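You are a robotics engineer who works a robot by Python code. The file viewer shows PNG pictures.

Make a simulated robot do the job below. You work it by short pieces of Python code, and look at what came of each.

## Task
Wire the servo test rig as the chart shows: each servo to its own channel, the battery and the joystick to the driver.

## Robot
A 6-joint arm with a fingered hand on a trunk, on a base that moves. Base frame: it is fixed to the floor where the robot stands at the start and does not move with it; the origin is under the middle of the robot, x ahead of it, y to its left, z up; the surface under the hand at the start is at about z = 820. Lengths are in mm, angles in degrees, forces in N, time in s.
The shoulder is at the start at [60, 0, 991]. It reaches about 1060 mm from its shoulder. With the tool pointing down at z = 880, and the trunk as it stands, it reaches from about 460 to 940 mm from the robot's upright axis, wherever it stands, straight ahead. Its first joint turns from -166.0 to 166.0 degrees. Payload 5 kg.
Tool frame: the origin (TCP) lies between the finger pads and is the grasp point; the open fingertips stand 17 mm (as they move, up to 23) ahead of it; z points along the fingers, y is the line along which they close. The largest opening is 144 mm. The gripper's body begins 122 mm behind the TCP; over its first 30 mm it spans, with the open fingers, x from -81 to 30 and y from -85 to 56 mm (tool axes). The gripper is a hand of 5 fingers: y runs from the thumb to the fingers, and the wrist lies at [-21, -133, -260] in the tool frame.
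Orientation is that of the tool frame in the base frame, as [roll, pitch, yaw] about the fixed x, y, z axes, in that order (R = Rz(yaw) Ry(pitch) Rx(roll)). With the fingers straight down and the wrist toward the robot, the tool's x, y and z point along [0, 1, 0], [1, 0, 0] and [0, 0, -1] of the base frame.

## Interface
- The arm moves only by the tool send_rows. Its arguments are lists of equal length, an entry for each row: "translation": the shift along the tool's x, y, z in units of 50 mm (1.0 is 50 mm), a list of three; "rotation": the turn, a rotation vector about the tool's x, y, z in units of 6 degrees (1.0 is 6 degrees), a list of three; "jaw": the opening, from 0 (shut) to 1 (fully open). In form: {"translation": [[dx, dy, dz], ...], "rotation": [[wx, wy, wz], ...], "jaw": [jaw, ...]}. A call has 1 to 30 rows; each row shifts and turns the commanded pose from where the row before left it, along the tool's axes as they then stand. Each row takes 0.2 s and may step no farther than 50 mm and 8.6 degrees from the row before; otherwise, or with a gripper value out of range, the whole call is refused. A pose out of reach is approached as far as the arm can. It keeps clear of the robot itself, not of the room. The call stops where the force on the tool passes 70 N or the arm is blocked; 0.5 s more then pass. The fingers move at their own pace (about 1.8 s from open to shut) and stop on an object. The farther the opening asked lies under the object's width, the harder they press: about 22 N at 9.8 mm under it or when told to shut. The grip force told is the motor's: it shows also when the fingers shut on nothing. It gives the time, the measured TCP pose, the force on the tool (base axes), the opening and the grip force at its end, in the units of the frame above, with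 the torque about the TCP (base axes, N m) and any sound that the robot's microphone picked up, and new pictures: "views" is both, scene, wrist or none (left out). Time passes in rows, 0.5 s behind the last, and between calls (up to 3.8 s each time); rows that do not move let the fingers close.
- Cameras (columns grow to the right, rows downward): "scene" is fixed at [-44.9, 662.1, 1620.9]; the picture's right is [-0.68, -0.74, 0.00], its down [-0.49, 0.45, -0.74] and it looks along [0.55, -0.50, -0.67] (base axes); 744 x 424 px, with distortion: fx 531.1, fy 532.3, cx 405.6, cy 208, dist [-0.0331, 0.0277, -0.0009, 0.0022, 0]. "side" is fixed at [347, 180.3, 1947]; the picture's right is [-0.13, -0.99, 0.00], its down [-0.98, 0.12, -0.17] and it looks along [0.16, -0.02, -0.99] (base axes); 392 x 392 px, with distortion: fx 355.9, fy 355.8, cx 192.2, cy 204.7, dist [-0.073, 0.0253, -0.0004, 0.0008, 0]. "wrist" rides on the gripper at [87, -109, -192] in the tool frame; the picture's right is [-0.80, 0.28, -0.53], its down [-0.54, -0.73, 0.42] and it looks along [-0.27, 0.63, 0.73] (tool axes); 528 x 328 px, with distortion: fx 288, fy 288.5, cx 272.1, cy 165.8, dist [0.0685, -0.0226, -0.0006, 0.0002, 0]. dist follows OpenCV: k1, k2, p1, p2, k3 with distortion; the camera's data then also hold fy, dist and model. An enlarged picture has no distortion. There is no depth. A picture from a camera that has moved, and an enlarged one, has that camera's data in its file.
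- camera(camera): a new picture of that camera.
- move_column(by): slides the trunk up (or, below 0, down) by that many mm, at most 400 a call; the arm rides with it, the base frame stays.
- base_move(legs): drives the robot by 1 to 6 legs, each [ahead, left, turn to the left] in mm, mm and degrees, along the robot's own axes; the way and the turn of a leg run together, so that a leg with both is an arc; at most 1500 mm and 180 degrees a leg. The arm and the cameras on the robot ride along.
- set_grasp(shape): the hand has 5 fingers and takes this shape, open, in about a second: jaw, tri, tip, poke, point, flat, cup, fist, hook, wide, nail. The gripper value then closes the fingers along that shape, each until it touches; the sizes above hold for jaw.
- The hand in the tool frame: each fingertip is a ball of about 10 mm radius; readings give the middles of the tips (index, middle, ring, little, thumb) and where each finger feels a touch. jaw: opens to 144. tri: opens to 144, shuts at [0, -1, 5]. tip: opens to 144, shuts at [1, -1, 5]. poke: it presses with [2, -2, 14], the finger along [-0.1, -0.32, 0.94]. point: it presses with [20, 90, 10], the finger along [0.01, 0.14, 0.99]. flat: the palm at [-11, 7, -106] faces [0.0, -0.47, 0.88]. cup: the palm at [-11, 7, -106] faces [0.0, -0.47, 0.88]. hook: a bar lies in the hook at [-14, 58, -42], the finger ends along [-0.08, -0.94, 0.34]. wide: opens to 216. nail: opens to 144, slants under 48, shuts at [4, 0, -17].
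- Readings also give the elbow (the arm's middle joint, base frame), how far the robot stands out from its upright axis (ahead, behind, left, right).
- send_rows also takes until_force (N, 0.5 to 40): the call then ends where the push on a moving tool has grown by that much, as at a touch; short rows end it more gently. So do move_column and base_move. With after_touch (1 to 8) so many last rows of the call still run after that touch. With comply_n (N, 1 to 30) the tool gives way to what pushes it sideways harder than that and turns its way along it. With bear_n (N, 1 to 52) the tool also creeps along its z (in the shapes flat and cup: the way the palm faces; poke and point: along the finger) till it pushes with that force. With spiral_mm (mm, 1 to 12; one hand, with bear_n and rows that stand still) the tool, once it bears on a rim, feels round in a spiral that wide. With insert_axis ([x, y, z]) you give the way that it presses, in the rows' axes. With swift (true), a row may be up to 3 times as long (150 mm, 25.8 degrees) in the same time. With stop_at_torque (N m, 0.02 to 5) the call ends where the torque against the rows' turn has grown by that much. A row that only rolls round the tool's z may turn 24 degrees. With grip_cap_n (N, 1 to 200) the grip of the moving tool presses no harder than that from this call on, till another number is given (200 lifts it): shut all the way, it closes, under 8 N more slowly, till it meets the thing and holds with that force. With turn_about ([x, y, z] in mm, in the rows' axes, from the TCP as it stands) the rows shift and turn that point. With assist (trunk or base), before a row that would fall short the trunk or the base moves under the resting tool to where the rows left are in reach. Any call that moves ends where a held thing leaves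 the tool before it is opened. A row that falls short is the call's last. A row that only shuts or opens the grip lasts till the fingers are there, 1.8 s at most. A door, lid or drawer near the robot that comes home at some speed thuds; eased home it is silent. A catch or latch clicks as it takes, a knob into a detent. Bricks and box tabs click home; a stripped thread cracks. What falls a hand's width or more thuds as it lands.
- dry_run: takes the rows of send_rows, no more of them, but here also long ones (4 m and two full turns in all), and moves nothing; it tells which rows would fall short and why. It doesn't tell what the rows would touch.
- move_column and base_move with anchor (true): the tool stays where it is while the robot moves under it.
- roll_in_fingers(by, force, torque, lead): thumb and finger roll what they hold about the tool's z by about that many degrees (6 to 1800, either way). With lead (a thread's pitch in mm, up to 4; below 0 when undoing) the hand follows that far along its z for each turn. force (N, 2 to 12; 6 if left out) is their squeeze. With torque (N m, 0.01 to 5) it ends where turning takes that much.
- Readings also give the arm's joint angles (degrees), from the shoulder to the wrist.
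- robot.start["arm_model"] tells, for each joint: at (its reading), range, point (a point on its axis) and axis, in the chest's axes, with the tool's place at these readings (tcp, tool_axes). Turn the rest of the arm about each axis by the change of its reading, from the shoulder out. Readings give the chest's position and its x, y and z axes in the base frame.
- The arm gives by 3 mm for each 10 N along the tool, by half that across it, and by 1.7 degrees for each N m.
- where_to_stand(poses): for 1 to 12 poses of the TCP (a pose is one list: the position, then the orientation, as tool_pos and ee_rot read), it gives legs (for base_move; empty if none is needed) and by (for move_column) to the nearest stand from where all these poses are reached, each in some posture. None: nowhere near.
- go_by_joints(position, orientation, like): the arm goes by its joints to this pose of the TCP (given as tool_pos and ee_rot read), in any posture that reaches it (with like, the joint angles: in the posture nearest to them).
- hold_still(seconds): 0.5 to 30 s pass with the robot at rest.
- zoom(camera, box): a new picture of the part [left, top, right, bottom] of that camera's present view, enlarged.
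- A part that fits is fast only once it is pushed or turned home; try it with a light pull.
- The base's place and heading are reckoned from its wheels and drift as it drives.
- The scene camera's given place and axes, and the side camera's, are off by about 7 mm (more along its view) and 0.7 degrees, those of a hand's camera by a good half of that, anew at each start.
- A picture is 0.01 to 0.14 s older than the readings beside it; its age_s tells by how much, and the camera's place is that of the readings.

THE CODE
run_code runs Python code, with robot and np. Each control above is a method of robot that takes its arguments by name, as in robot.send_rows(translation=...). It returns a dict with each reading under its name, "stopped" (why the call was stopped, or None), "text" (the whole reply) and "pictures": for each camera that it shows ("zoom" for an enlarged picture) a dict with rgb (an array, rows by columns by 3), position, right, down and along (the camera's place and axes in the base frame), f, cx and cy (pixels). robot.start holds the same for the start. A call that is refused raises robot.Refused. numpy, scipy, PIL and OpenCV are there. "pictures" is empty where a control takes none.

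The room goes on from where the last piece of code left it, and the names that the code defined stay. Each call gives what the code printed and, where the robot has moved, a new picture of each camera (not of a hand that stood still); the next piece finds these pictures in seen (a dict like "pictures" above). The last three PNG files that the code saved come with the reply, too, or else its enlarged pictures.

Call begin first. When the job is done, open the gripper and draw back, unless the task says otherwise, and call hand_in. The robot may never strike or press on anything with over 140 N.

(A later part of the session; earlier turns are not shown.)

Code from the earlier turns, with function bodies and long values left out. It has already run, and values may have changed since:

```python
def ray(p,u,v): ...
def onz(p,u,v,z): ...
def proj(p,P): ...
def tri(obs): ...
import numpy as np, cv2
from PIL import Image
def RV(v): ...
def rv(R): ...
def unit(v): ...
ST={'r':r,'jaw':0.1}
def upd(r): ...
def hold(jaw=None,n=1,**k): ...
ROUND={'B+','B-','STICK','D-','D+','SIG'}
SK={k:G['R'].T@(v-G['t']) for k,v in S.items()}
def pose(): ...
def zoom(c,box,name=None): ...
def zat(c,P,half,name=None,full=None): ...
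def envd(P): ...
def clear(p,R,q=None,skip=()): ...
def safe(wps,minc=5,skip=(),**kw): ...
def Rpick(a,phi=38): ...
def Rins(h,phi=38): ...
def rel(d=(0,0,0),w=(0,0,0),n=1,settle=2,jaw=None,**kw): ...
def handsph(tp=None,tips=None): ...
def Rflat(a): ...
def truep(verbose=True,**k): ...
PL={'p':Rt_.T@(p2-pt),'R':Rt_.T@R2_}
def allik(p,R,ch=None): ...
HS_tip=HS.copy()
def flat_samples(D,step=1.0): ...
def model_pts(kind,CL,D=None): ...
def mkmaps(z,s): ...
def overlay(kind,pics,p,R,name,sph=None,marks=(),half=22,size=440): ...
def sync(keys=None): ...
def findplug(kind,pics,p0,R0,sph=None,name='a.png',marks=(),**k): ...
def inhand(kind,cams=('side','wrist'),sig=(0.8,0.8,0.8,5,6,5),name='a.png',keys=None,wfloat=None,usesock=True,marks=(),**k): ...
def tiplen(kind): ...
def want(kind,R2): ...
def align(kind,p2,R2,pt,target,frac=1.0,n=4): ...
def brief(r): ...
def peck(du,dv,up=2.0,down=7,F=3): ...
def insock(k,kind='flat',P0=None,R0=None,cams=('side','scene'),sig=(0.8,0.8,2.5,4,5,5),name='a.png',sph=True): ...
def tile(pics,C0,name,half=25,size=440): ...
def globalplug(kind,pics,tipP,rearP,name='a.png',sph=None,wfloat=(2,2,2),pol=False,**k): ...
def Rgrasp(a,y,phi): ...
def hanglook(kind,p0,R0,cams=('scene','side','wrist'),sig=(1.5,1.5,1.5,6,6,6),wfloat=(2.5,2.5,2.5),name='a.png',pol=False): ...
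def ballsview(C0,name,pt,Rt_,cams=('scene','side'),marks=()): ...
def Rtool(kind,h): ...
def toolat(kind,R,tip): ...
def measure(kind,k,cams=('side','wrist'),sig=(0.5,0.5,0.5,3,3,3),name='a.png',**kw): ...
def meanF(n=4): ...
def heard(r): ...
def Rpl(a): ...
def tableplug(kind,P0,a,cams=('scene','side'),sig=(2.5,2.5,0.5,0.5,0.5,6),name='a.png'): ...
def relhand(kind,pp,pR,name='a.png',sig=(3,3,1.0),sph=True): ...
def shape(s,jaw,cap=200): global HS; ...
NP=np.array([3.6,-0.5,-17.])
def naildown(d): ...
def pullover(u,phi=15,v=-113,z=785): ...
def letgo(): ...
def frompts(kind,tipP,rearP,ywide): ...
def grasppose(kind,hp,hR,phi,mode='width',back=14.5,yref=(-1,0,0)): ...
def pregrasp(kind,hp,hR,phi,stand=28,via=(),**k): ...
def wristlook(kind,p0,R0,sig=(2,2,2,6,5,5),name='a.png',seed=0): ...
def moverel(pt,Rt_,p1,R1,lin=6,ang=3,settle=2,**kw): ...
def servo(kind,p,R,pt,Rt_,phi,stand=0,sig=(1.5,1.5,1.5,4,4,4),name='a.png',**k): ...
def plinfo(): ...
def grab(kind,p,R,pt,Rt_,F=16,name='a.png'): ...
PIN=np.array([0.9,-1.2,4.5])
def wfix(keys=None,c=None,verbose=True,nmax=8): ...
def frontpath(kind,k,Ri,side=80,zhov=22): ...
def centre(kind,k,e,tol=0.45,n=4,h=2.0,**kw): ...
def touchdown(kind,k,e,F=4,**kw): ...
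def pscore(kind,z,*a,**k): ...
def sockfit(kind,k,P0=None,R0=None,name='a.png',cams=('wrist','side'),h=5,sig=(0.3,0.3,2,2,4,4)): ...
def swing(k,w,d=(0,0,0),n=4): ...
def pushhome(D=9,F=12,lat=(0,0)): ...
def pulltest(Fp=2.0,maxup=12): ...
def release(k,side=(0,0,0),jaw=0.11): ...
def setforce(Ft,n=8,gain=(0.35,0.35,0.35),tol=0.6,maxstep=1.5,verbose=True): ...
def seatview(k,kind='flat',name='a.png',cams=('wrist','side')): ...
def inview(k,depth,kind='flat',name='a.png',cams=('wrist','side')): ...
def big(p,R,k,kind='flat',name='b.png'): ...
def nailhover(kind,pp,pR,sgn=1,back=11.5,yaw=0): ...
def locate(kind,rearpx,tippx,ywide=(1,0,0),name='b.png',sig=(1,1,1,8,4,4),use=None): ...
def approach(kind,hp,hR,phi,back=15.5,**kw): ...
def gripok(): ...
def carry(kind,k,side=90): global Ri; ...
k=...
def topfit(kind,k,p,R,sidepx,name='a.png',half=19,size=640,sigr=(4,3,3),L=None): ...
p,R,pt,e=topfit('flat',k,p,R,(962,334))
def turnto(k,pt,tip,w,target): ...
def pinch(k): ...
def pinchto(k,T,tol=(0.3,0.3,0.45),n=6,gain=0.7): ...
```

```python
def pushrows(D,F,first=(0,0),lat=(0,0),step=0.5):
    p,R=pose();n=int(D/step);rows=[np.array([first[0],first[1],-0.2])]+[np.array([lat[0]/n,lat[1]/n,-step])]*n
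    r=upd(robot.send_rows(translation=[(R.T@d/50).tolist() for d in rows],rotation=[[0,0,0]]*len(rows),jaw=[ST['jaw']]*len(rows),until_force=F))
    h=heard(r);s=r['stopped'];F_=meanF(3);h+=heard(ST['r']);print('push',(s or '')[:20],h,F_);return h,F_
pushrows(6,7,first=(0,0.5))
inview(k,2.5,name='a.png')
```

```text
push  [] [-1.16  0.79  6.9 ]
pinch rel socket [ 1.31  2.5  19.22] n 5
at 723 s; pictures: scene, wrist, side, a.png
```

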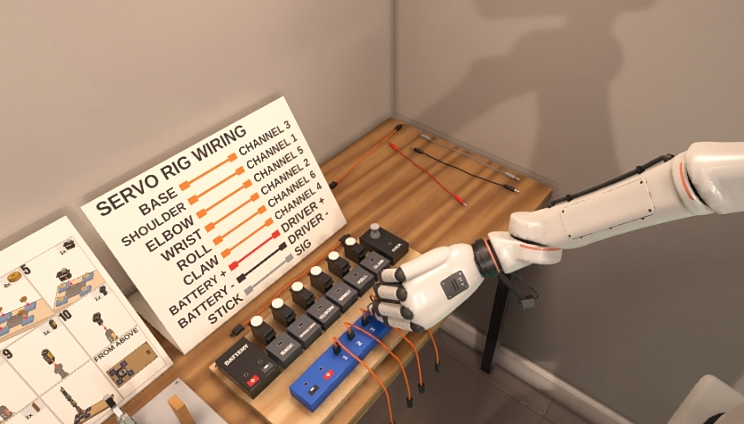

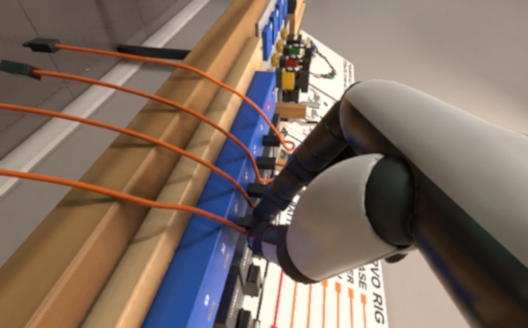

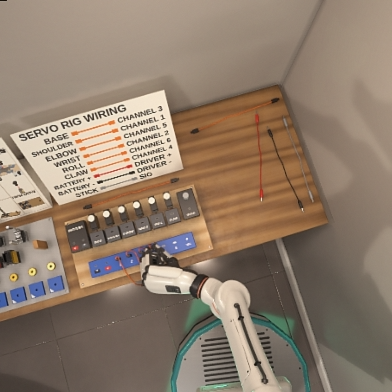

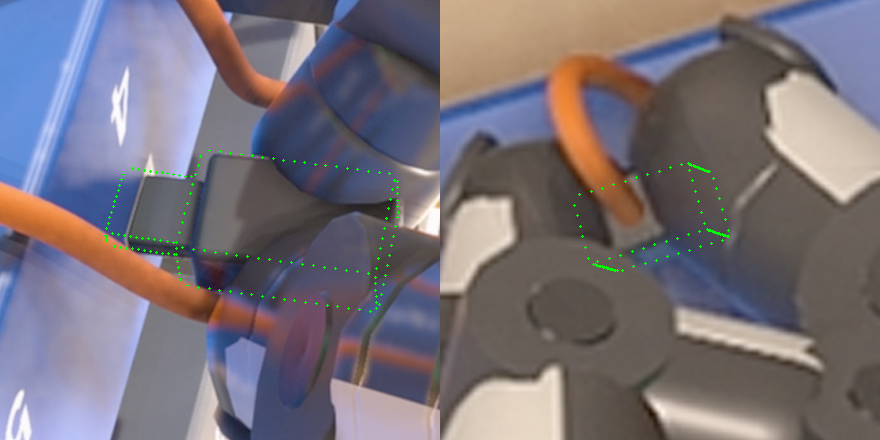

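```python
def mouth(k,name='a.png',size=640,half=8):
    global mpx,mz
    pt,Rt_,cw=truep(verbose=False);mz=cw(zat('wrist',SK[k]+[0,0,2],10));C=SK[k]+[0,0,2]
    mpx=tile([mz],C,name,half=half,size=size);im=np.array(Image.open(name))
    c=proj(mz,C)[0];kk=size/(2*half*mz['f']/((C-mz['position'])@mz['along']))
    pts=[(4.1,-1.25),(-4.1,-1.25),(4.1,1.25),(-4.1,1.25)] if k not in ROUND else [(1.75*np.cos(t),1.75*np.sin(t)) for t in np.linspace(0,6.28,16)]
    for a,b in pts:
        q=(proj(mz,SK[k]+[a,b,0])[0]-c)*kk+size/2;cv2.drawMarker(im,(int(q[0]),int(q[1])),(255,0,0),cv2.MARKER_CROSS,9 if k not in ROUND else 3,1)
    Image.fromarray(im).save(name)
def mpts(k,*qs):
    P=[onz(*mpx(*q),SK[k][2])-SK[k] for q in qs];print([p[:2].round(2).tolist() for p in P]);return P
mouth(k)
```

```text
at 723 s; pictures: a.png
```

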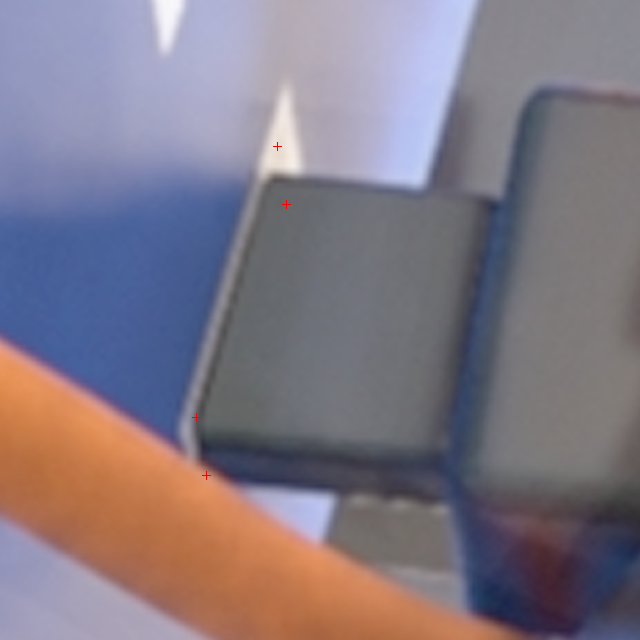

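```python
rel([0,0,1.2],settle=0)
swing(k,[0,0,-4.5],d=(-0.8,0,0));print(meanF(),pinch(k))
pushrows(2,6)
inview(k,2.5,name='a.png');mouth(k,'b.png')
```

```text
[-1.42 -0.01  4.8 ] [ 1.1   3.18 19.19]
push  [] [-1.56  0.33  6.27]
pinch rel socket [-0.05  2.12 18.24] n 3
at 728 s; pictures: scene, wrist, side, a.png, b.png
```

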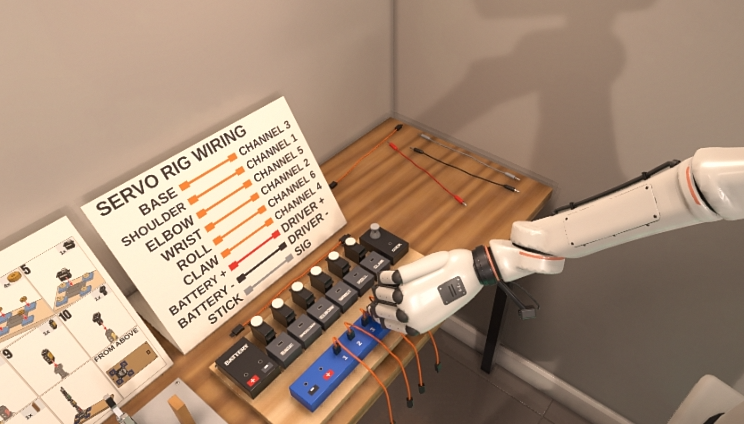

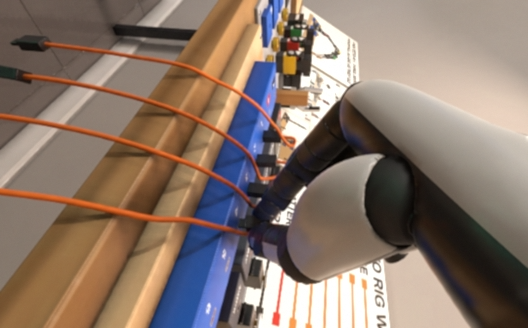

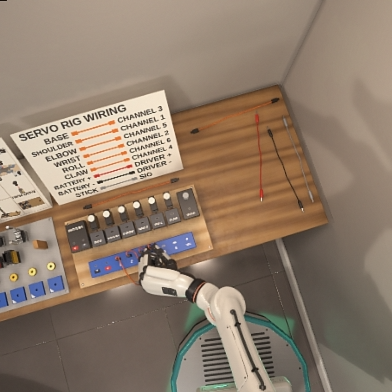

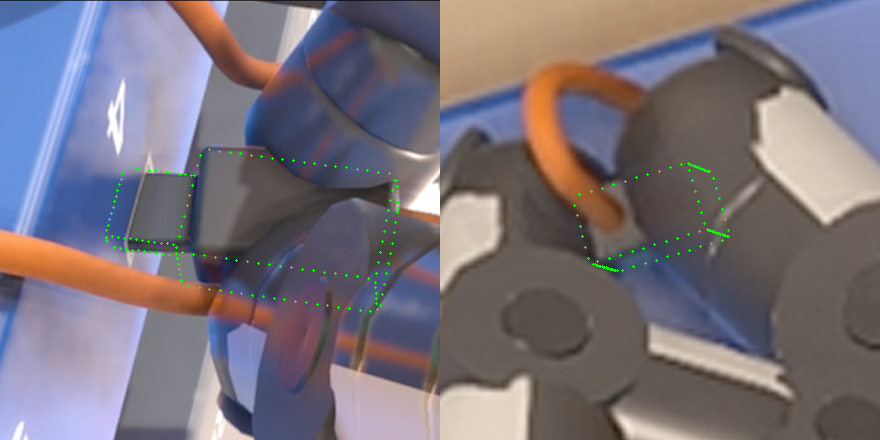

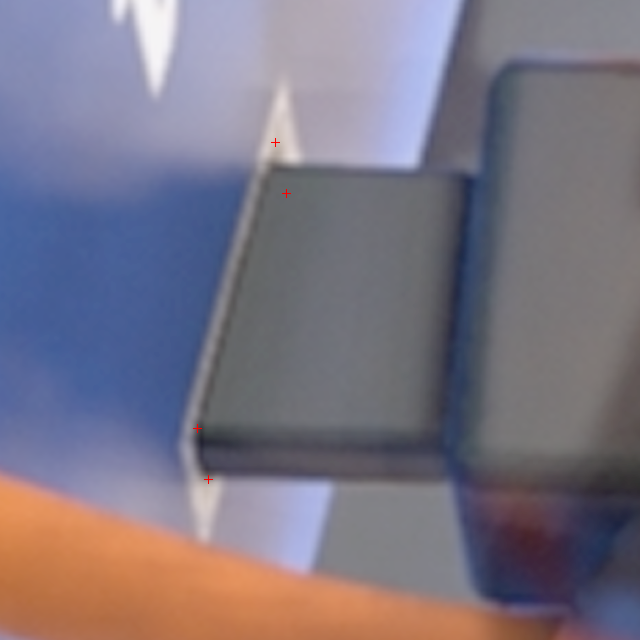

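```python
r=rel([2.2,0,-0.6],n=4);print(meanF(),pinch(k))
pushrows(3,6,lat=(0.6,-0.3))
inview(k,4,name='a.png')
```

```text
[-3.86  0.08  6.52] [ 0.9   2.51 18.23]
push  [] [-3.35  0.4   9.31]
pinch rel socket [ 2.44  1.93 15.93] n 4
at 733 s; pictures: scene, wrist, side, a.png
```

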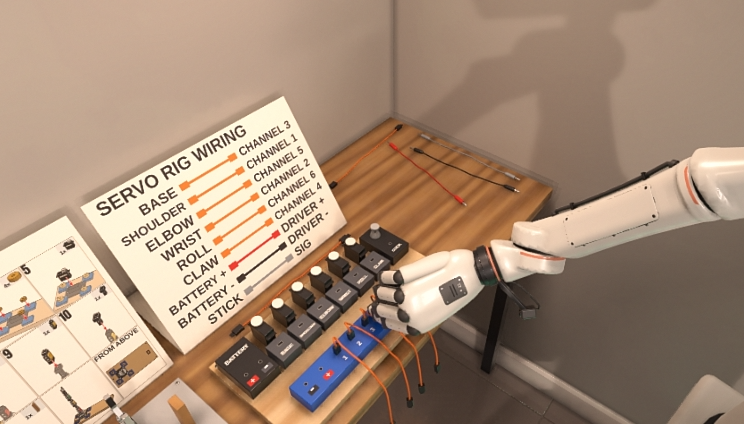

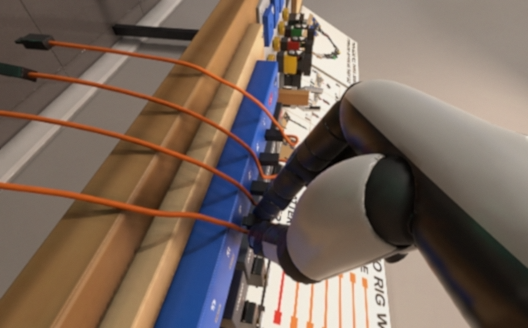

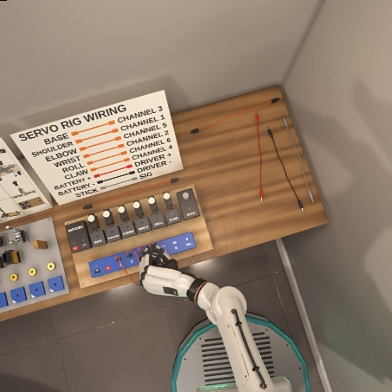

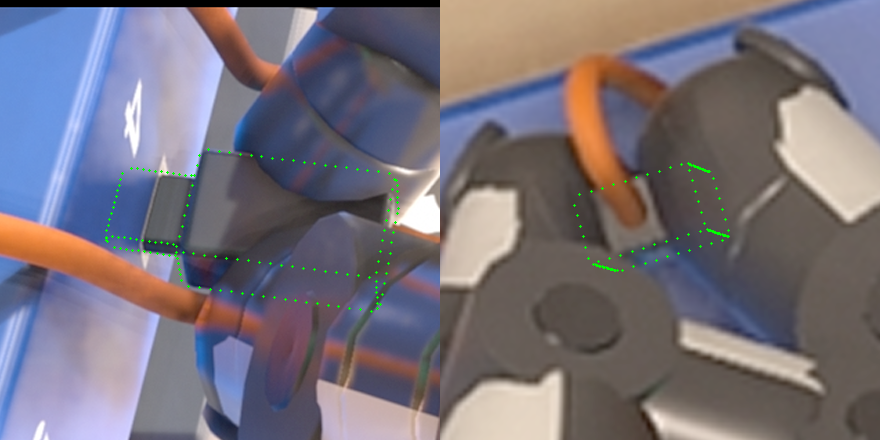

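```python
h,F=pushrows(5,6,lat=(0,-0.3))
inview(k,7.8,name='c.png')
def finish(k,kind='flat',Fpush=10):
    setforce([0,0,Fpush],n=6)
    seatview(k,kind,name='b.png')
    setforce([0,0,0],gain=(0.3,0.3,0.4),maxstep=2.2,n=6);F,H=setforce([0,0,-3.5],maxstep=0.9,n=6)
    seatview(k,kind,name='a.png');return F
if h: finish(k)
```

```text
push  ['heard: snap'] [-3.71  0.32  9.19]
pinch rel socket [ 2.84  1.81 11.15] n 3
setforce [0, 0, 10] [[-3.2, 0.2, 9.2], [-2.3, 0.7, 9.6], [-2.2, 0.8, 10.9], [-0.8, -0.2, 10.0], [0.6, 0.4, 8.1], [1.3, 0.1, 9.5]] []
setforce [0, 0, 0] [[0.5, -0.4, 10.1], [0.1, -0.5, 6.9], [-0.3, -0.3, 4.0], [-0.4, -0.4, 0.9], [0.1, -0.2, 1.1], [-0.2, 0.0, 0.4]] []
setforce [0, 0, -3.5] [[0.1, -0.2, 0.5], [0.4, -0.4, -1.8], [0.2, -0.4, -2.2], [0.9, 0.1, -3.5], [0.4, -0.4, -3.9]] []
at 758 s; pictures: scene, wrist, side, c.png, b.png, a.png
```

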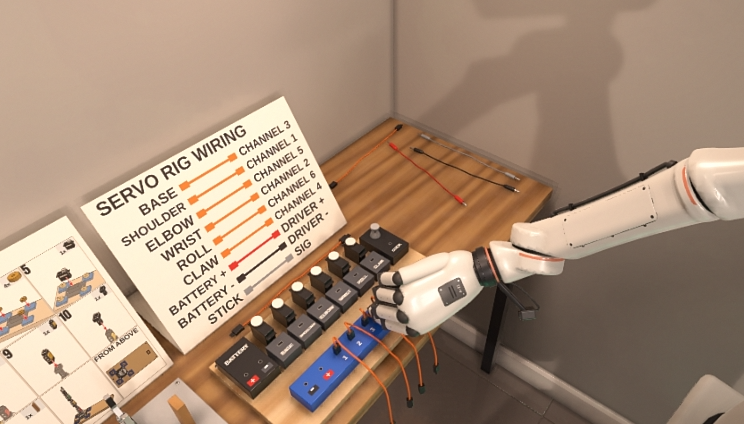

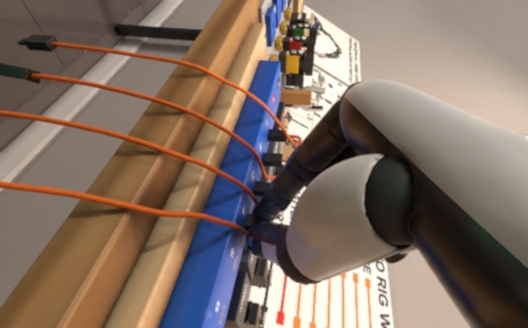

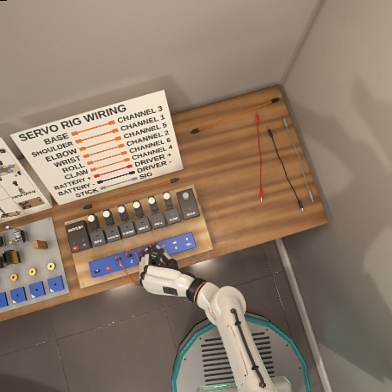

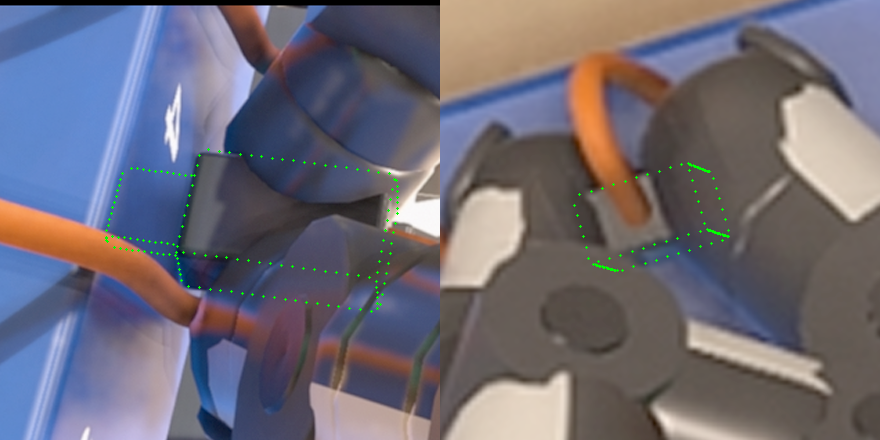

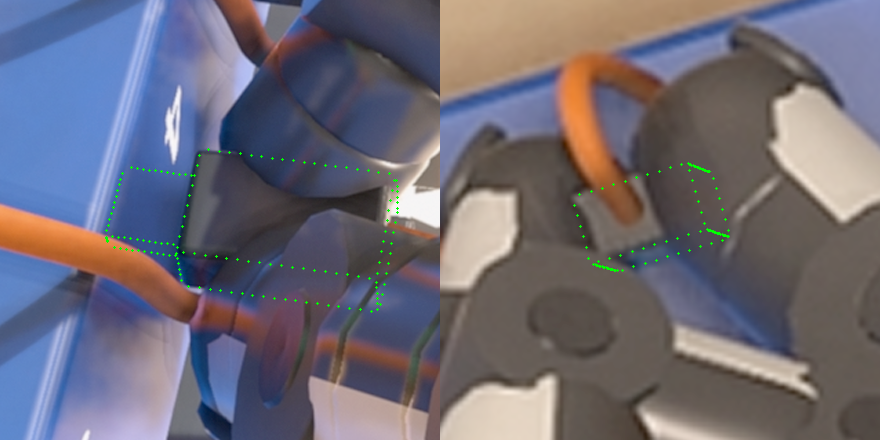

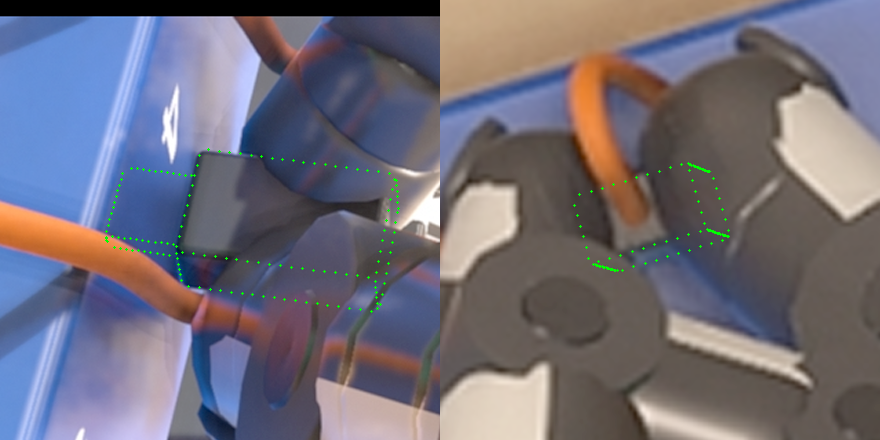

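```python
def letoff(k,kind='flat',side=(2,0,0),up=(30,-30,50)):
    setforce([0,0,3],n=3,maxstep=2,verbose=False);print('R at seat',rv(pose()[1]@Rins([0,1,0],36).T))
    r=release(k,side=side)
    if not r['stopped']: r=safe([(pose()[0]+up,pose()[1])])
    seatview(k,kind,cams=('scene','side','wrist'),name='a.png');return r
r=letoff(k)
print(HS_tip.round(0).tolist())
if not r['stopped']:
    Rn=Rpick([0,-1,0],0)
    r=safe([([330,-60,1030],RV(rv(Rn@pose()[1].T)*0.5)@pose()[1]),([450,0,950],Rn)])
    r=upd(robot.set_grasp(shape='poke'));r=hold(n=2);print(r['fingertips'],r['width'])
    zat('scene',pose()[0]+[20,20,70],150,'b.png');zat('wrist',pose()[0],120,'c.png')
```

```text
R at seat [ 0.76  6.75 -0.07]
z 896.8 p [184.81 -20.92] F [-0.12 -0.08 -0.1 ] w 16.2 g 0.1 touch None | None | []
z 953.7 p [185.41 -37.05] F [-0.39  0.07  0.2 ] w 18.0 g 0.1 touch None | None | []
check: worst (93.7, 'driver', 'h8', [195.0, -47.0, 970.0]) maxjstep 4.5 ikerr 0.0 qend [ -5. -10.   0. 133. -76. -52.  18.] min|J6| 49.0
t 769.2 p [ 216.53  -68.12 1003.21] x [-0.1  -0.58 -0.81] z [-0.07  0.82 -0.57] F [-1.01  1.19  0.5 ] w 18.0 g 0.1 q [-5.0, -9.9, 0.0, 132.8, -76.4, -52.4, 18.0] 
[[1.0, 16.0, 6.0, 10.0], [2.0, 23.0, -4.0, 10.0], [4.0, 31.0, -13.0, 12.0], [6.0, 36.0, -30.0, 11.0], [8.0, 42.0, -47.0, 13.0], [10.0, 44.0, -70.0, 13.0], [11.0, 45.0, -92.0, 13.0], [12.0, 46.0, -113.0, 13.0], [-1.0, -19.0, 4.0, 11.0], [0.0, -26.0, -9.0, 11.0], [2.0, -33.0, -22.0, 13.0], [3.0, -40.0, -45.0, 13.0], [5.0, -48.0, -70.0, 16.0], [10.0, -41.0, -108.0, 24.0], [10.0, -42.0, -138.0, 17.0], [-15.0, 44.0, -45.0, 12.0], [-14.0, 25.0, -44.0, 11.0], [-13.0, 6.0, -44.0, 11.0], [-12.0, -5.0, -67.0, 9.0], [-14.0, 44.0, -80.0, 12.0], [-12.0, 44.0, -113.0, 13.0], [-38.0, 40.0, -52.0, 12.0], [-37.0, 20.0, -53.0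, 11.0], [-36.0, 0.0, -55.0, 11.0], [-38.0, 40.0, -85.0, 12.0], [-38.0, 40.0, -113.0, 13.0], [-62.0, 25.0, -66.0, 11.0], [-54.0, -2.0, -66.0, 11.0], [-62.0, 28.0, -90.0, 11.0], [-62.0, 28.0, -112.0, 14.0], [-55.0, 0.0, -130.0, 24.0], [-20.0, 0.0, -135.0, 26.0], [5.0, 0.0, -135.0, 24.0], [-45.0, -40.0, -150.0, 30.0], [-5.0, -40.0, -150.0, 30.0], [-21.0, -80.0, -185.0, 42.0], [-21.0, -105.0, -222.0, 48.0], [-21.0, -133.0, -260.0, 60.0], [93.0, -120.0, -205.0, 24.0], [55.0, -105.0, -200.0, 16.0]]
check: worst (90.0, 'wallR', 'h37', [450.0, 0.0, 950.0]) maxjstep 13.1 ikerr 0.0 qend [  11.   42.    0.   56. -105. -119.  109.] min|J6| 56.0
t 772.7 p [447.09  -0.43 951.31] x [ 0. -1.  0.] z [-0. -0. -1.] F [ 0.1  -0.63 -0.1 ] w 18.0 g 0.0 q [11.0, 41.5, 0.0, 56.1, -105.6, -118.3, 108.6] 
[[4.9, -11.5, 0.4], [-11.9, -5.2, -66.4], [-36.1, -9.8, -78.3], [-52.9, -12.0, -87.4], [24.1, 12.7, -56.4]] 0.0
at 780 s; pictures: scene, wrist, side, a.png, b.png, c.png
```

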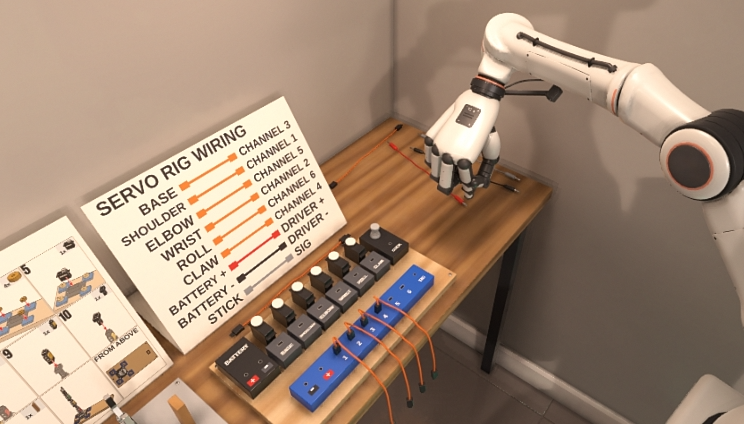

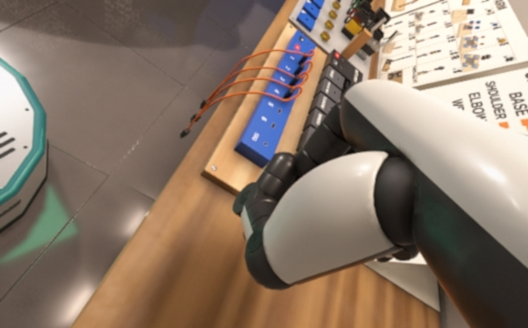

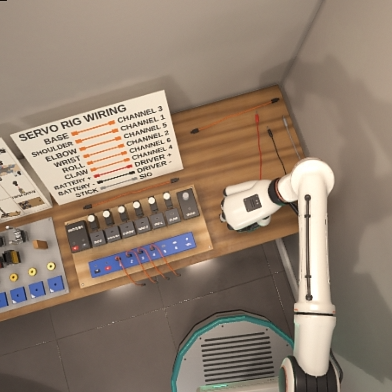

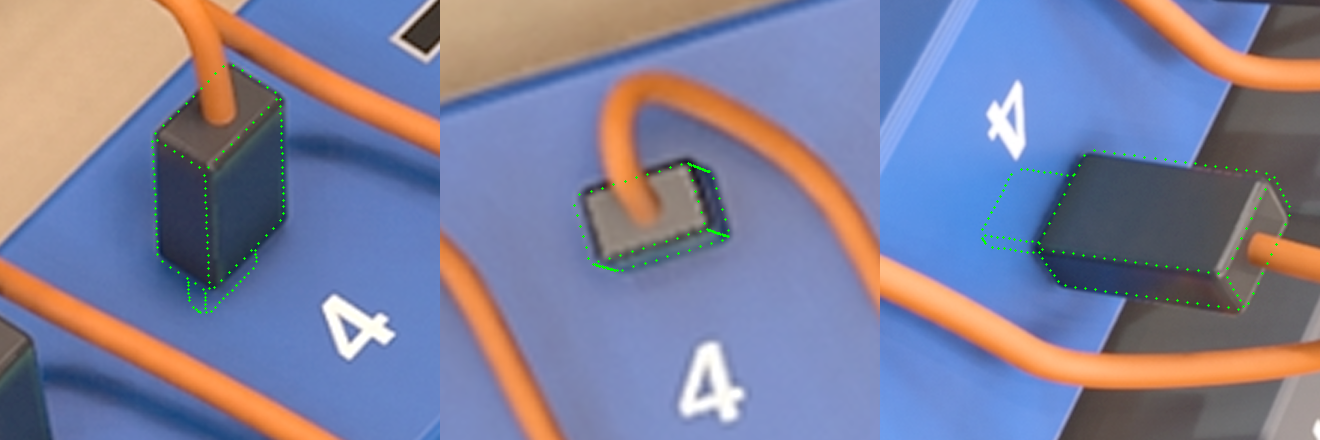

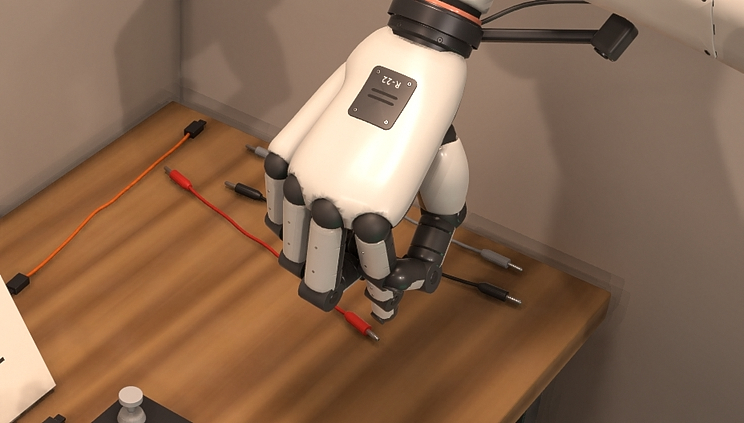

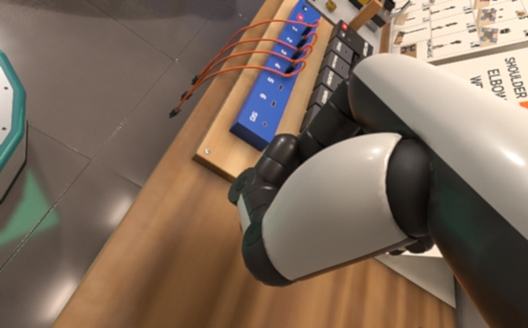

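```python
rel([0,0,30],n=2)
r=upd(robot.set_grasp(shape='point'));r=hold(n=2);print(r['fingertips'],r['width'])
def sphview(HSx,name,C=None,half=130,cams=('scene','side','wrist')):
    p,R=pose();C=p+R@np.array([0,30,-50]) if C is None else C;out=[]
    for c in cams:
        z=zat(c,C,half);im=z['rgb'].copy()
        for s in HSx:
            P=p+R@s[:3];dz=(P-z['position'])@z['along']
            if dz<40: continue
            q=proj(z,P)[0];cv2.circle(im,(int(q[0]),int(q[1])),int(s[3]*z['f']/dz),(0,255,0),1)
        out.append(cv2.resize(im,(int(im.shape[1]*420/im.shape[0]),420)))
    Image.fromarray(np.hstack(out)).save(name)
T_=np.array(r['fingertips'])
idx=[list(np.array([12,46,-113])+(T_[0]-[12,46,-113])*t)+[12-2*t] for t in np.linspace(0,1,8)]
HS_point=np.array(idx+[list(T_[i])+[10] for i in range(1,5)]+[[-15,44,-40,13],[-14,22,-36,12],[-14,44,-80,12],[-12,44,-113,13],[-38,40,-48,13],[-37,18,-46,12],[-38,40,-85,12],[-38,40,-113,13],[-62,25,-60,12],[-62,28,-90,11],[-62,28,-112,14],[25,-15,-52,14],[18,-45,-70,17]]+HS_tip[13:15].tolist()+HS_tip[30:].tolist())
sphview(HS_point,'a.png')
```

```text
[[19.1, 89.5, -0.4], [-13.9, -9.9, -82.2], [-35.1, -14.0, -89.3], [-52.3, -14.0, -95.0], [25.0, 43.8, -37.8]] 136.5
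Traceback (most recent call last):
  File "code153", line 6, in sphview
    z=zat(c,C,half);im=z['rgb'].copy()
  File "code18", line 27, in zat
    z=zbox(c,full or cam(c),P,half)
  File "code15", line 28, in zbox
    return zoom(cam,[float(u-hw),float(v-hh),float(u+hw),float(v+hh)])
  File "code18", line 23, in zoom
    p=fixp(robot.zoom(camera=c,box=box)['pictures']['zoom'],c)
           ~~~~~~~~~~^^^^^^^^^^^^^^^^^^
Refused: -29.75804036402735 is not a number from 0 to 528
at 788 s; pictures: scene, wrist, side, 2357_zoom.png, 2359_zoom.png
```

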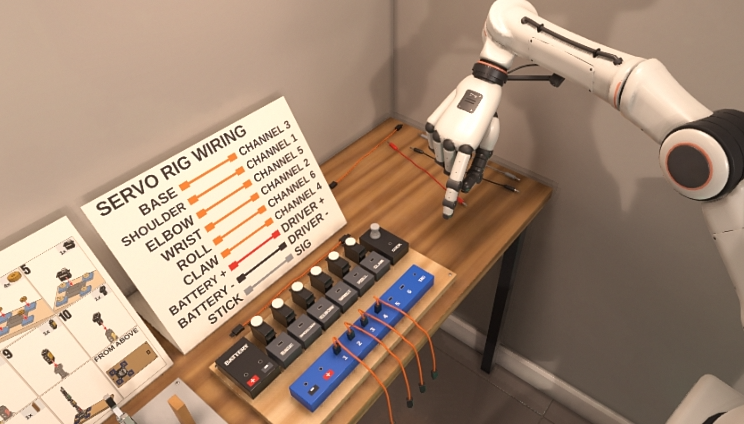

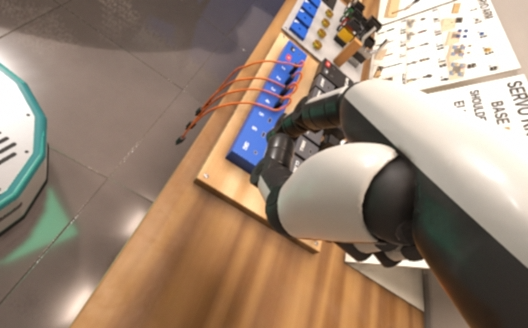

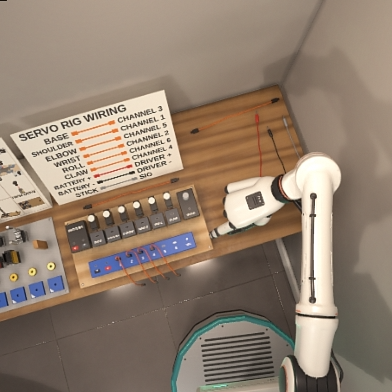

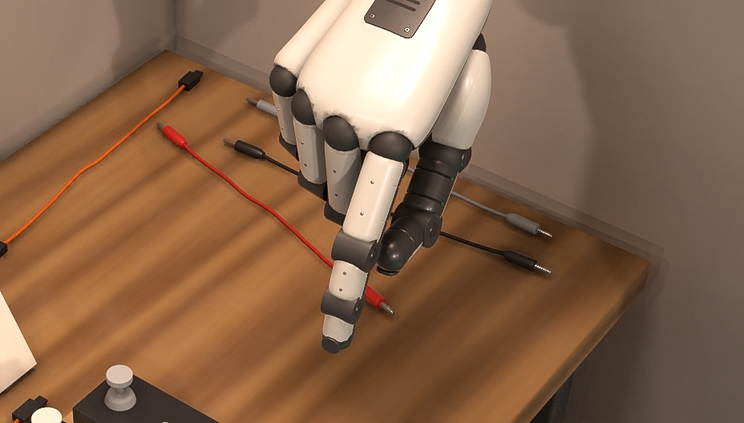

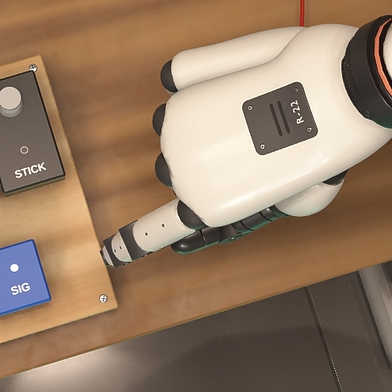

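```python
sphview(HS_point,'a.png',cams=('scene','side'))
Rl=Rpick([0,1,0],0)
for P in ([560,75,815],[668,5,815],[480,-115,790],[450,0,980]):
    print(P,allik(np.array(P,float),Rl))
print(ST['r']['joint angles'],[ (j['range']) for j in robot.start['arm_model']['joints']] if 'joints' in robot.start['arm_model'] else robot.start['arm_model'])
zs1=zoom('scene',[330,0,600,190],'b.png');zs2=zoom('side',[250,0,392,392],'c.png')
```

```text
[560, 75, 815] [array([ -2.,  46.,   0.,  69., -63.,  78.,  78.]), array([ -2.,  46.,   0.,  69., 162., -78., -58.])]
[668, 5, 815] [array([  8.,  38.,   0.,  81., -61.,  66.,  78.]), array([  8.,  38.,   0.,  81., 154., -66., -66.])]
[480, -115, 790] [array([ -9.,  19.,   0., 115., -65.,  65., 103.]), array([ -9.,  19.,   0., 115., 151., -65., -42.])]
[450, 0, 980] [array([-12.,  24.,   0.,  79., -67.,  97.,  70.]), array([-12.,  24.,   0.,  79., 172., -97., -51.])]
[11.1, 41.8, 0.0, 51.7, -102.1, -123.8, 114.1] {'at': [36.81, -19.37, 0.0, 109.17, 4.21, 72.22, -63.09], 'range': [[-164.0, 164.0], [-84.0, 118.0], [0.0, 0.0], [2.0, 147.0], [-164.0, 164.0], [-164.0, 164.0], [-172.0, 172.0]], 'point': [[59.8, -0.1, -171.4], [59.8, -0.1, 0.3], [31.6, 21.0, 100.4], [-4.6, 48.1, 346.9], [100.4, -30.5, 386.5], [323.7, -197.7, 387.5], [365.9, -197.7, 331.6]], 'axis': [[0.0002, 0.0001, -1.0], [0.5992, 0.8006, 0.0002], [0.0, 0.0, 0.0], [0.5992, 0.8006, 0.0002], [0.8006, -0.5992, 0.0035], [0.9177, 0.3918, 0.0655], [0.602, 0.0001, -0.7985]], 'slides': [False, False, False, False, False, False, False], 'tcp': [457.1, -176.4, 127.4], 'tool_axes': [[0.0, 1.0, 0.0001], [1.0, 0.0, 0.0002], [0.0002, 0.0001, -1.0]]}
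at 788 s; pictures: a.png, b.png, c.png
```

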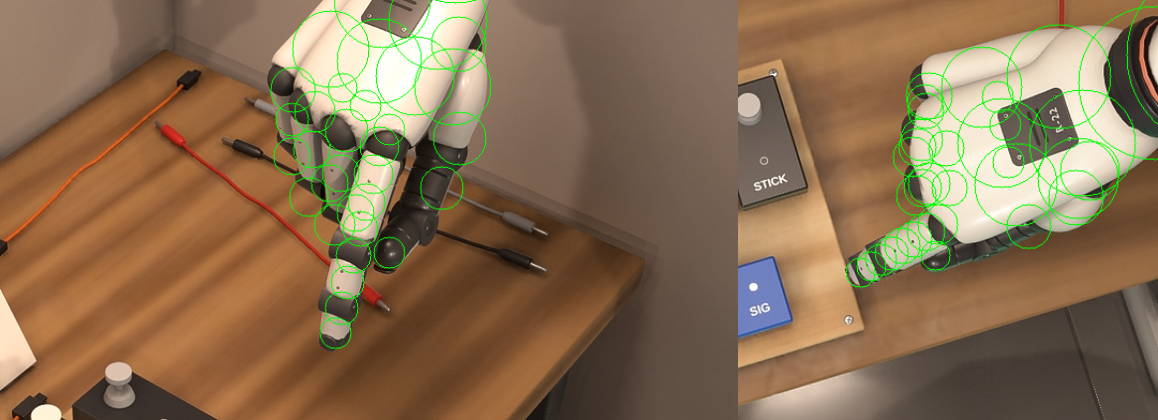

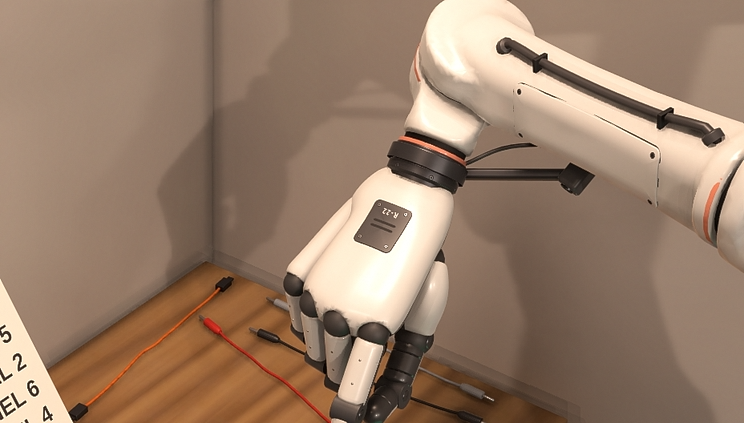

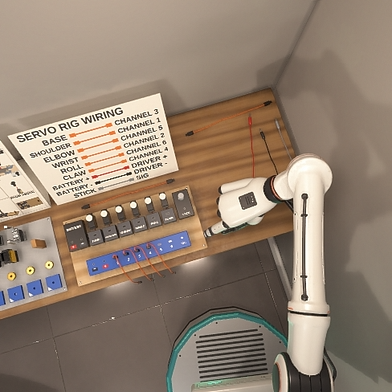

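```python
zs2=zat('side',[740,-250,60],150);px2=tile([zs2],np.array([740,-250,60.]),'a.png',half=120,size=600)
zs1=zat('scene',[740,100,60],250);px1=tile([zs1],np.array([740,150,60.]),'b.png',half=200,size=600)
for u in (720,740,760):
    for z_ in (0,100): 
        for nm,zs,C,h in(('side',zs2,[740,-250,60.],120),):
            C=np.array(C);kk=600/(2*h*zs['f']/((C-zs['position'])@zs['along']));print(u,z_,(proj(zs,np.array([u,-250,z_]))[0]-proj(zs,C)[0])*kk+300)
```

```text
720 0 [217.04 311.22]
720 100 [277.58 316.91]
740 0 [263.   297.11]
740 100 [326.01 302.03]
760 0 [308.92 283.01]
760 100 [374.4  287.16]
at 788 s; pictures: a.png, b.png
```

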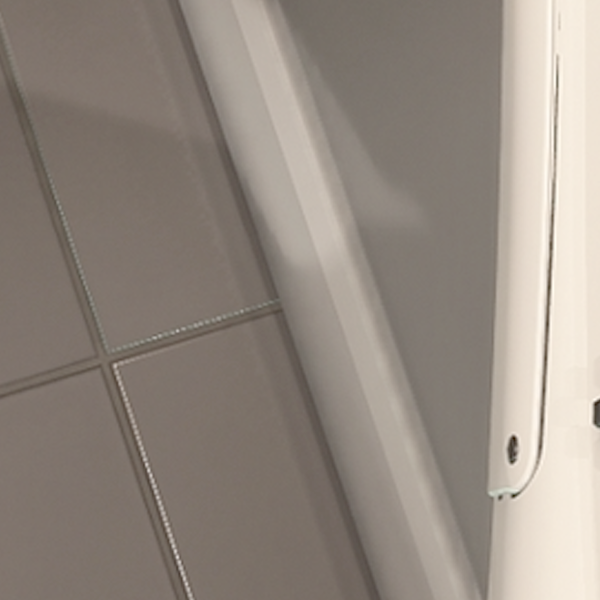

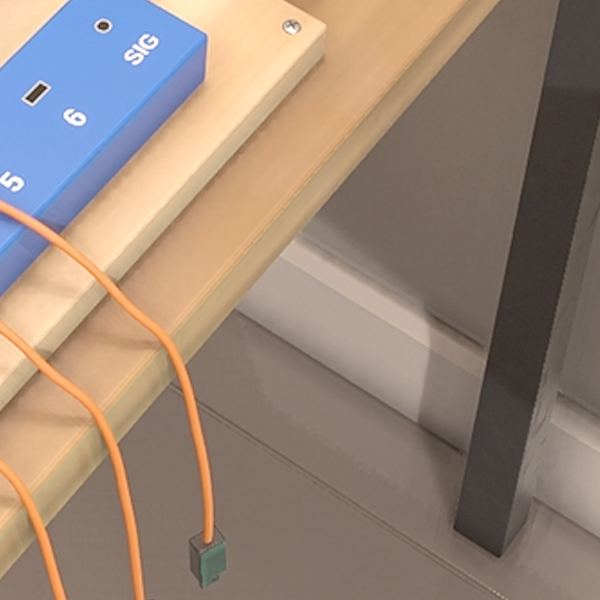

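```python
print(onz(*px2(283,303),0),onz(*px2(372,597),0),onz(*px2(183,15),0),onz(*px1(350,385),0),onz(*px1(240,313),0))
def onu(p,x,y,u):
    o,d=ray(p,x,y);return o+d*(u-o[0])/d[0]
for u in (745,748): print(onu(*px2(330,285),u),onu(*px1(380,318),u))
print(onz(*px2(355,277),75),onz(*px1(380,290),75))
pp,pR=tableplug('round',[557,61.5],[-0.3,-0.95],name='a.png',sig=(2.5,2.5,0.5,0,3,6))
pics=[zat(c,pp,25) for c in('scene','side')];tile(pics,pp-5*pR[:,0],'b.png',half=26,size=620)
```

```text
[ 747.11 -254.62    0.  ] [ 743.21 -376.72    0.  ] [ 745.91 -131.02    0.  ] [741.57 105.43  -0.  ] [743.41 196.9    0.  ]
[ 745.   -244.74   94.47] [745.    92.65  84.6 ]
[ 748.   -245.85   82.18] [748.    94.07  79.94]
[ 760.27 -246.38   75.  ] [769.81 107.52  75.  ]
plug [555.78  60.98 823.66] d [-1.22 -0.52 -0.14] hand off [0. 0. 0.] score 0.41 axis [-0.24 -0.97 -0.01] wide [ 0.97 -0.24  0.  ]
at 788 s; pictures: a.png, b.png
```

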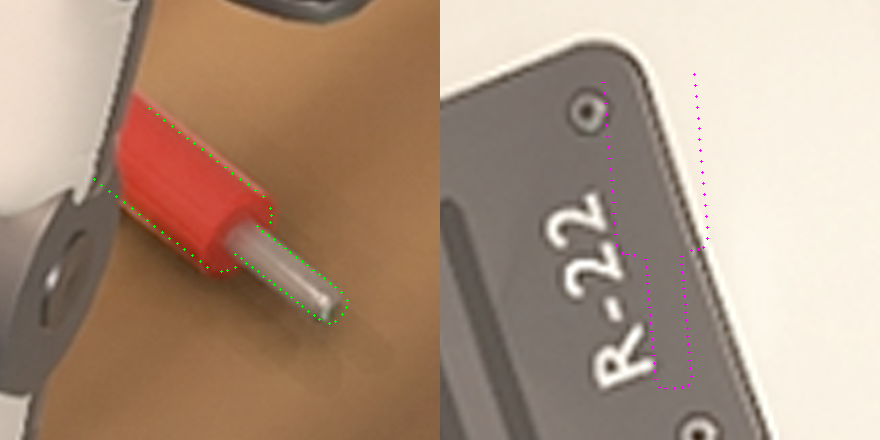

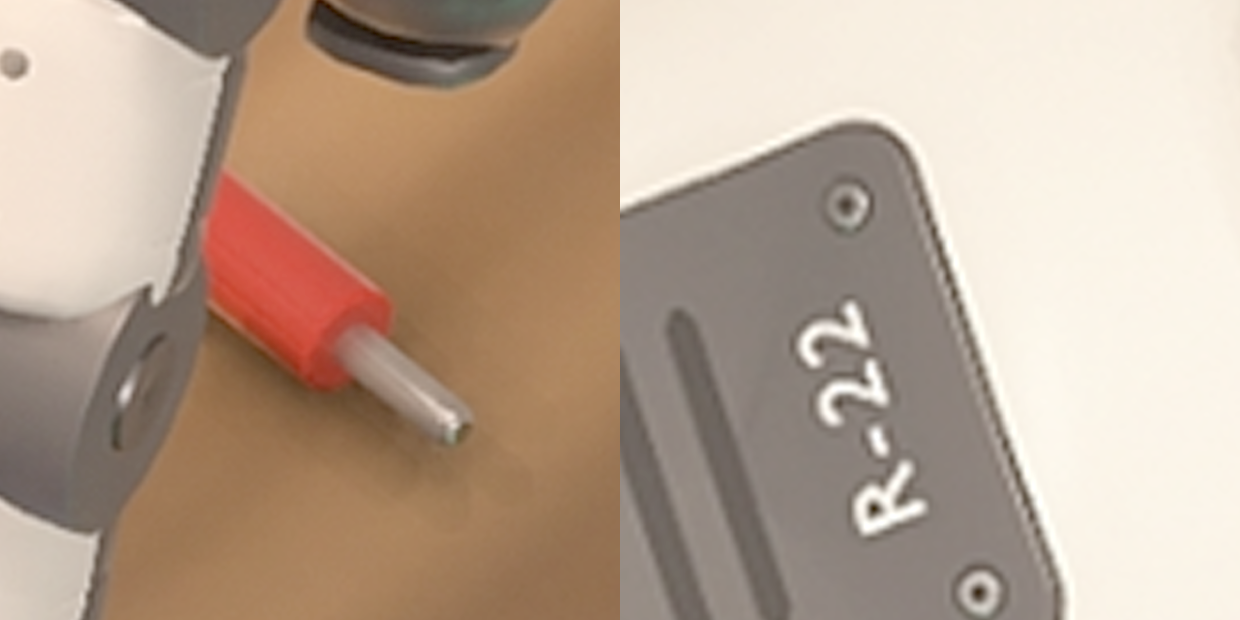

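```python
_envd0=envd
def envd(P):
    D=_envd0(P);D['wallR']=754-P[:,0];return D
shape('nail',0.135)
pp=np.array([556.2,61.2,823.8]);pR=Rflat([-0.25,-0.97,0])
Rn=RV([0,0,-9])@Rpick(pR[:,0],0)
tg=pp-10*pR[:,0];tg[2]=832
for q in allik(tg-Rn@NP,Rn): print(q,clear(tg-Rn@NP,Rn,q)[:3])
r=safe([(np.r_[tg[:2],930]-Rn@NP*[1,1,0],Rn)],minc=3)
if r and not r['stopped']:
    d=nailhover('round',pp,pR,back=10,yaw=-9)
```

```text
[  18.   62.    0.   40.    6.  100. -132.] [(-1.0, 'table', 'h10'), (4.0, 'wallR', 'h37'), (84.1, 'leg', 'h10')]
[  18.   62.    0.   40. -112. -100.  110.] [(-1.0, 'table', 'h10'), (4.0, 'wallR', 'h37'), (84.1, 'leg', 'h10')]
check: worst (4.0, 'wallR', 'h37', [560.0, 74.0, 930.0]) maxjstep 11.4 ikerr 0.0 qend [  18.   65.    0.   18. -101. -122.  132.] min|J6| 119.0
t 793.8 p [557.98  73.37 928.31] x [-0.4  -0.92  0.  ] z [-0. -0. -1.] F [ 0.36 -0.87  0.6 ] w 19.6 g 0.0 q [18.3, 62.8, 0.0, 22.5, -102.3, -119.2, 129.5] 
check: worst (4.0, 'wallR', 'h37', [560.0, 74.0, 850.0]) maxjstep 5.6 ikerr 0.0 qend [  18.   61.    0.   39. -112. -101.  111.] min|J6| 101.0
NOT RUN: clearance/ik
Traceback (most recent call last):
  File "code157", line 11, in <module>
    d=nailhover('round',pp,pR,back=10,yaw=-9)
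  File "code140", line 6, in nailhover
    if r is None: raise Exception('hover not run')
                  ^^^^^^^^^^^^^^^^^^^^^^^^^^^^^^^^
Exception: hover not run
at 794 s; pictures: scene, wrist, side
```

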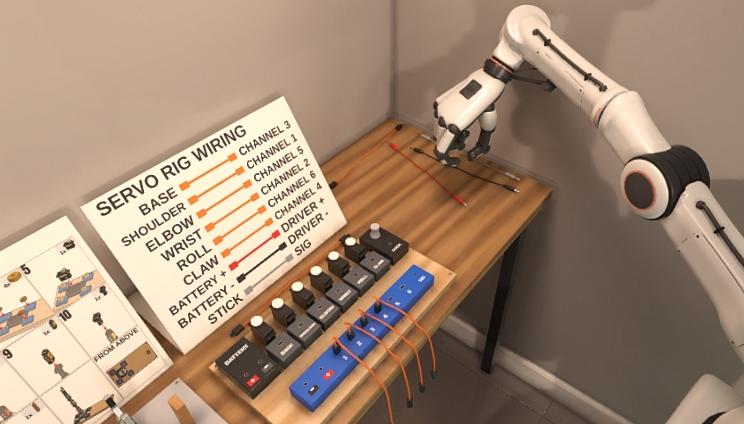

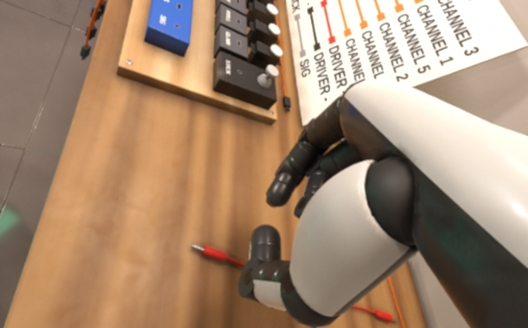

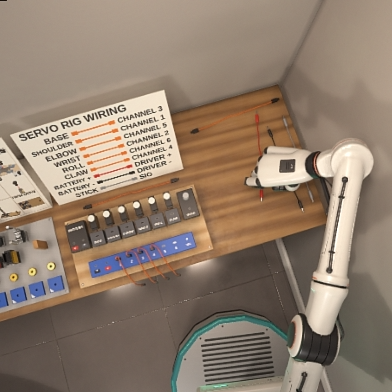

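```python
p,R=pose();Wc=p+R@np.array([-21,-133,-260.]);print(Wc)
z=zat('side',Wc,90);pxw=tile([z],Wc,'b.png',half=90,size=500)
im=np.array(Image.open('b.png'));kk=500/(2*90*z['f']/((Wc-z['position'])@z['along']));c0=proj(z,Wc)[0]
for t in np.linspace(-80,80,17):
    q=(proj(z,np.array([757,Wc[1]+t,Wc[2]+20]))[0]-c0)*kk+250;cv2.circle(im,(int(q[0]),int(q[1])),2,(255,0,0),-1)
Image.fromarray(im).save('b.png')
```

```text
[ 689.35   39.7  1187.81]
at 794 s; pictures: b.png
```

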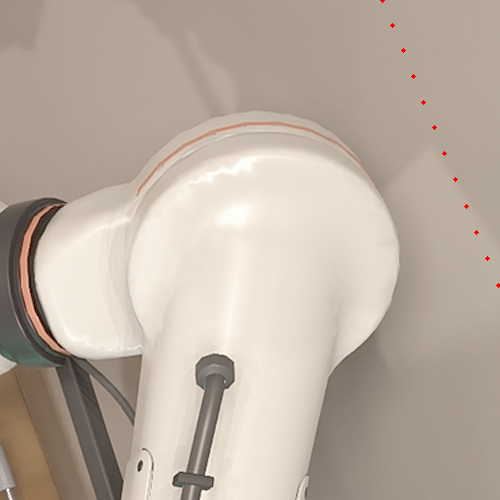

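```python
def envd(P):
    D=_envd0(P);D['wallR']=757-P[:,0];return D
d=nailhover('round',pp,pR,back=10,yaw=-9)
zat('scene',pp+[10,10,10],60,'c.png')
```

```text
check: worst (7.0, 'wallR', 'h37', [560.0, 74.0, 850.0]) maxjstep 5.6 ikerr 0.0 qend [  18.   61.    0.   39. -112. -101.  111.] min|J6| 101.0
t 795.9 p [561.65  78.84 824.91] x [-0.4  -0.92  0.  ] z [-0.  0. -1.] F [ 1.08 -0.79 -0.8 ] w 19.6 g 0.0 q [18.5, 62.5, 0.0, 37.2, -110.8, -102.8, 112.2] 
plug [556.56  60.71 824.84] d [ 0.36 -0.49  1.04] hand off [0. 0. 0.] score 0.43 axis [-0.25 -0.97 -0.  ] wide [ 0.97 -0.25  0.  ]
true tool [561.5   78.94 823.8 ] minus reading [-0.15  0.11 -1.11]
to go [-1.83 -4.57 -9.01]
at 796 s; pictures: scene, wrist, side, a.png, c.png
```

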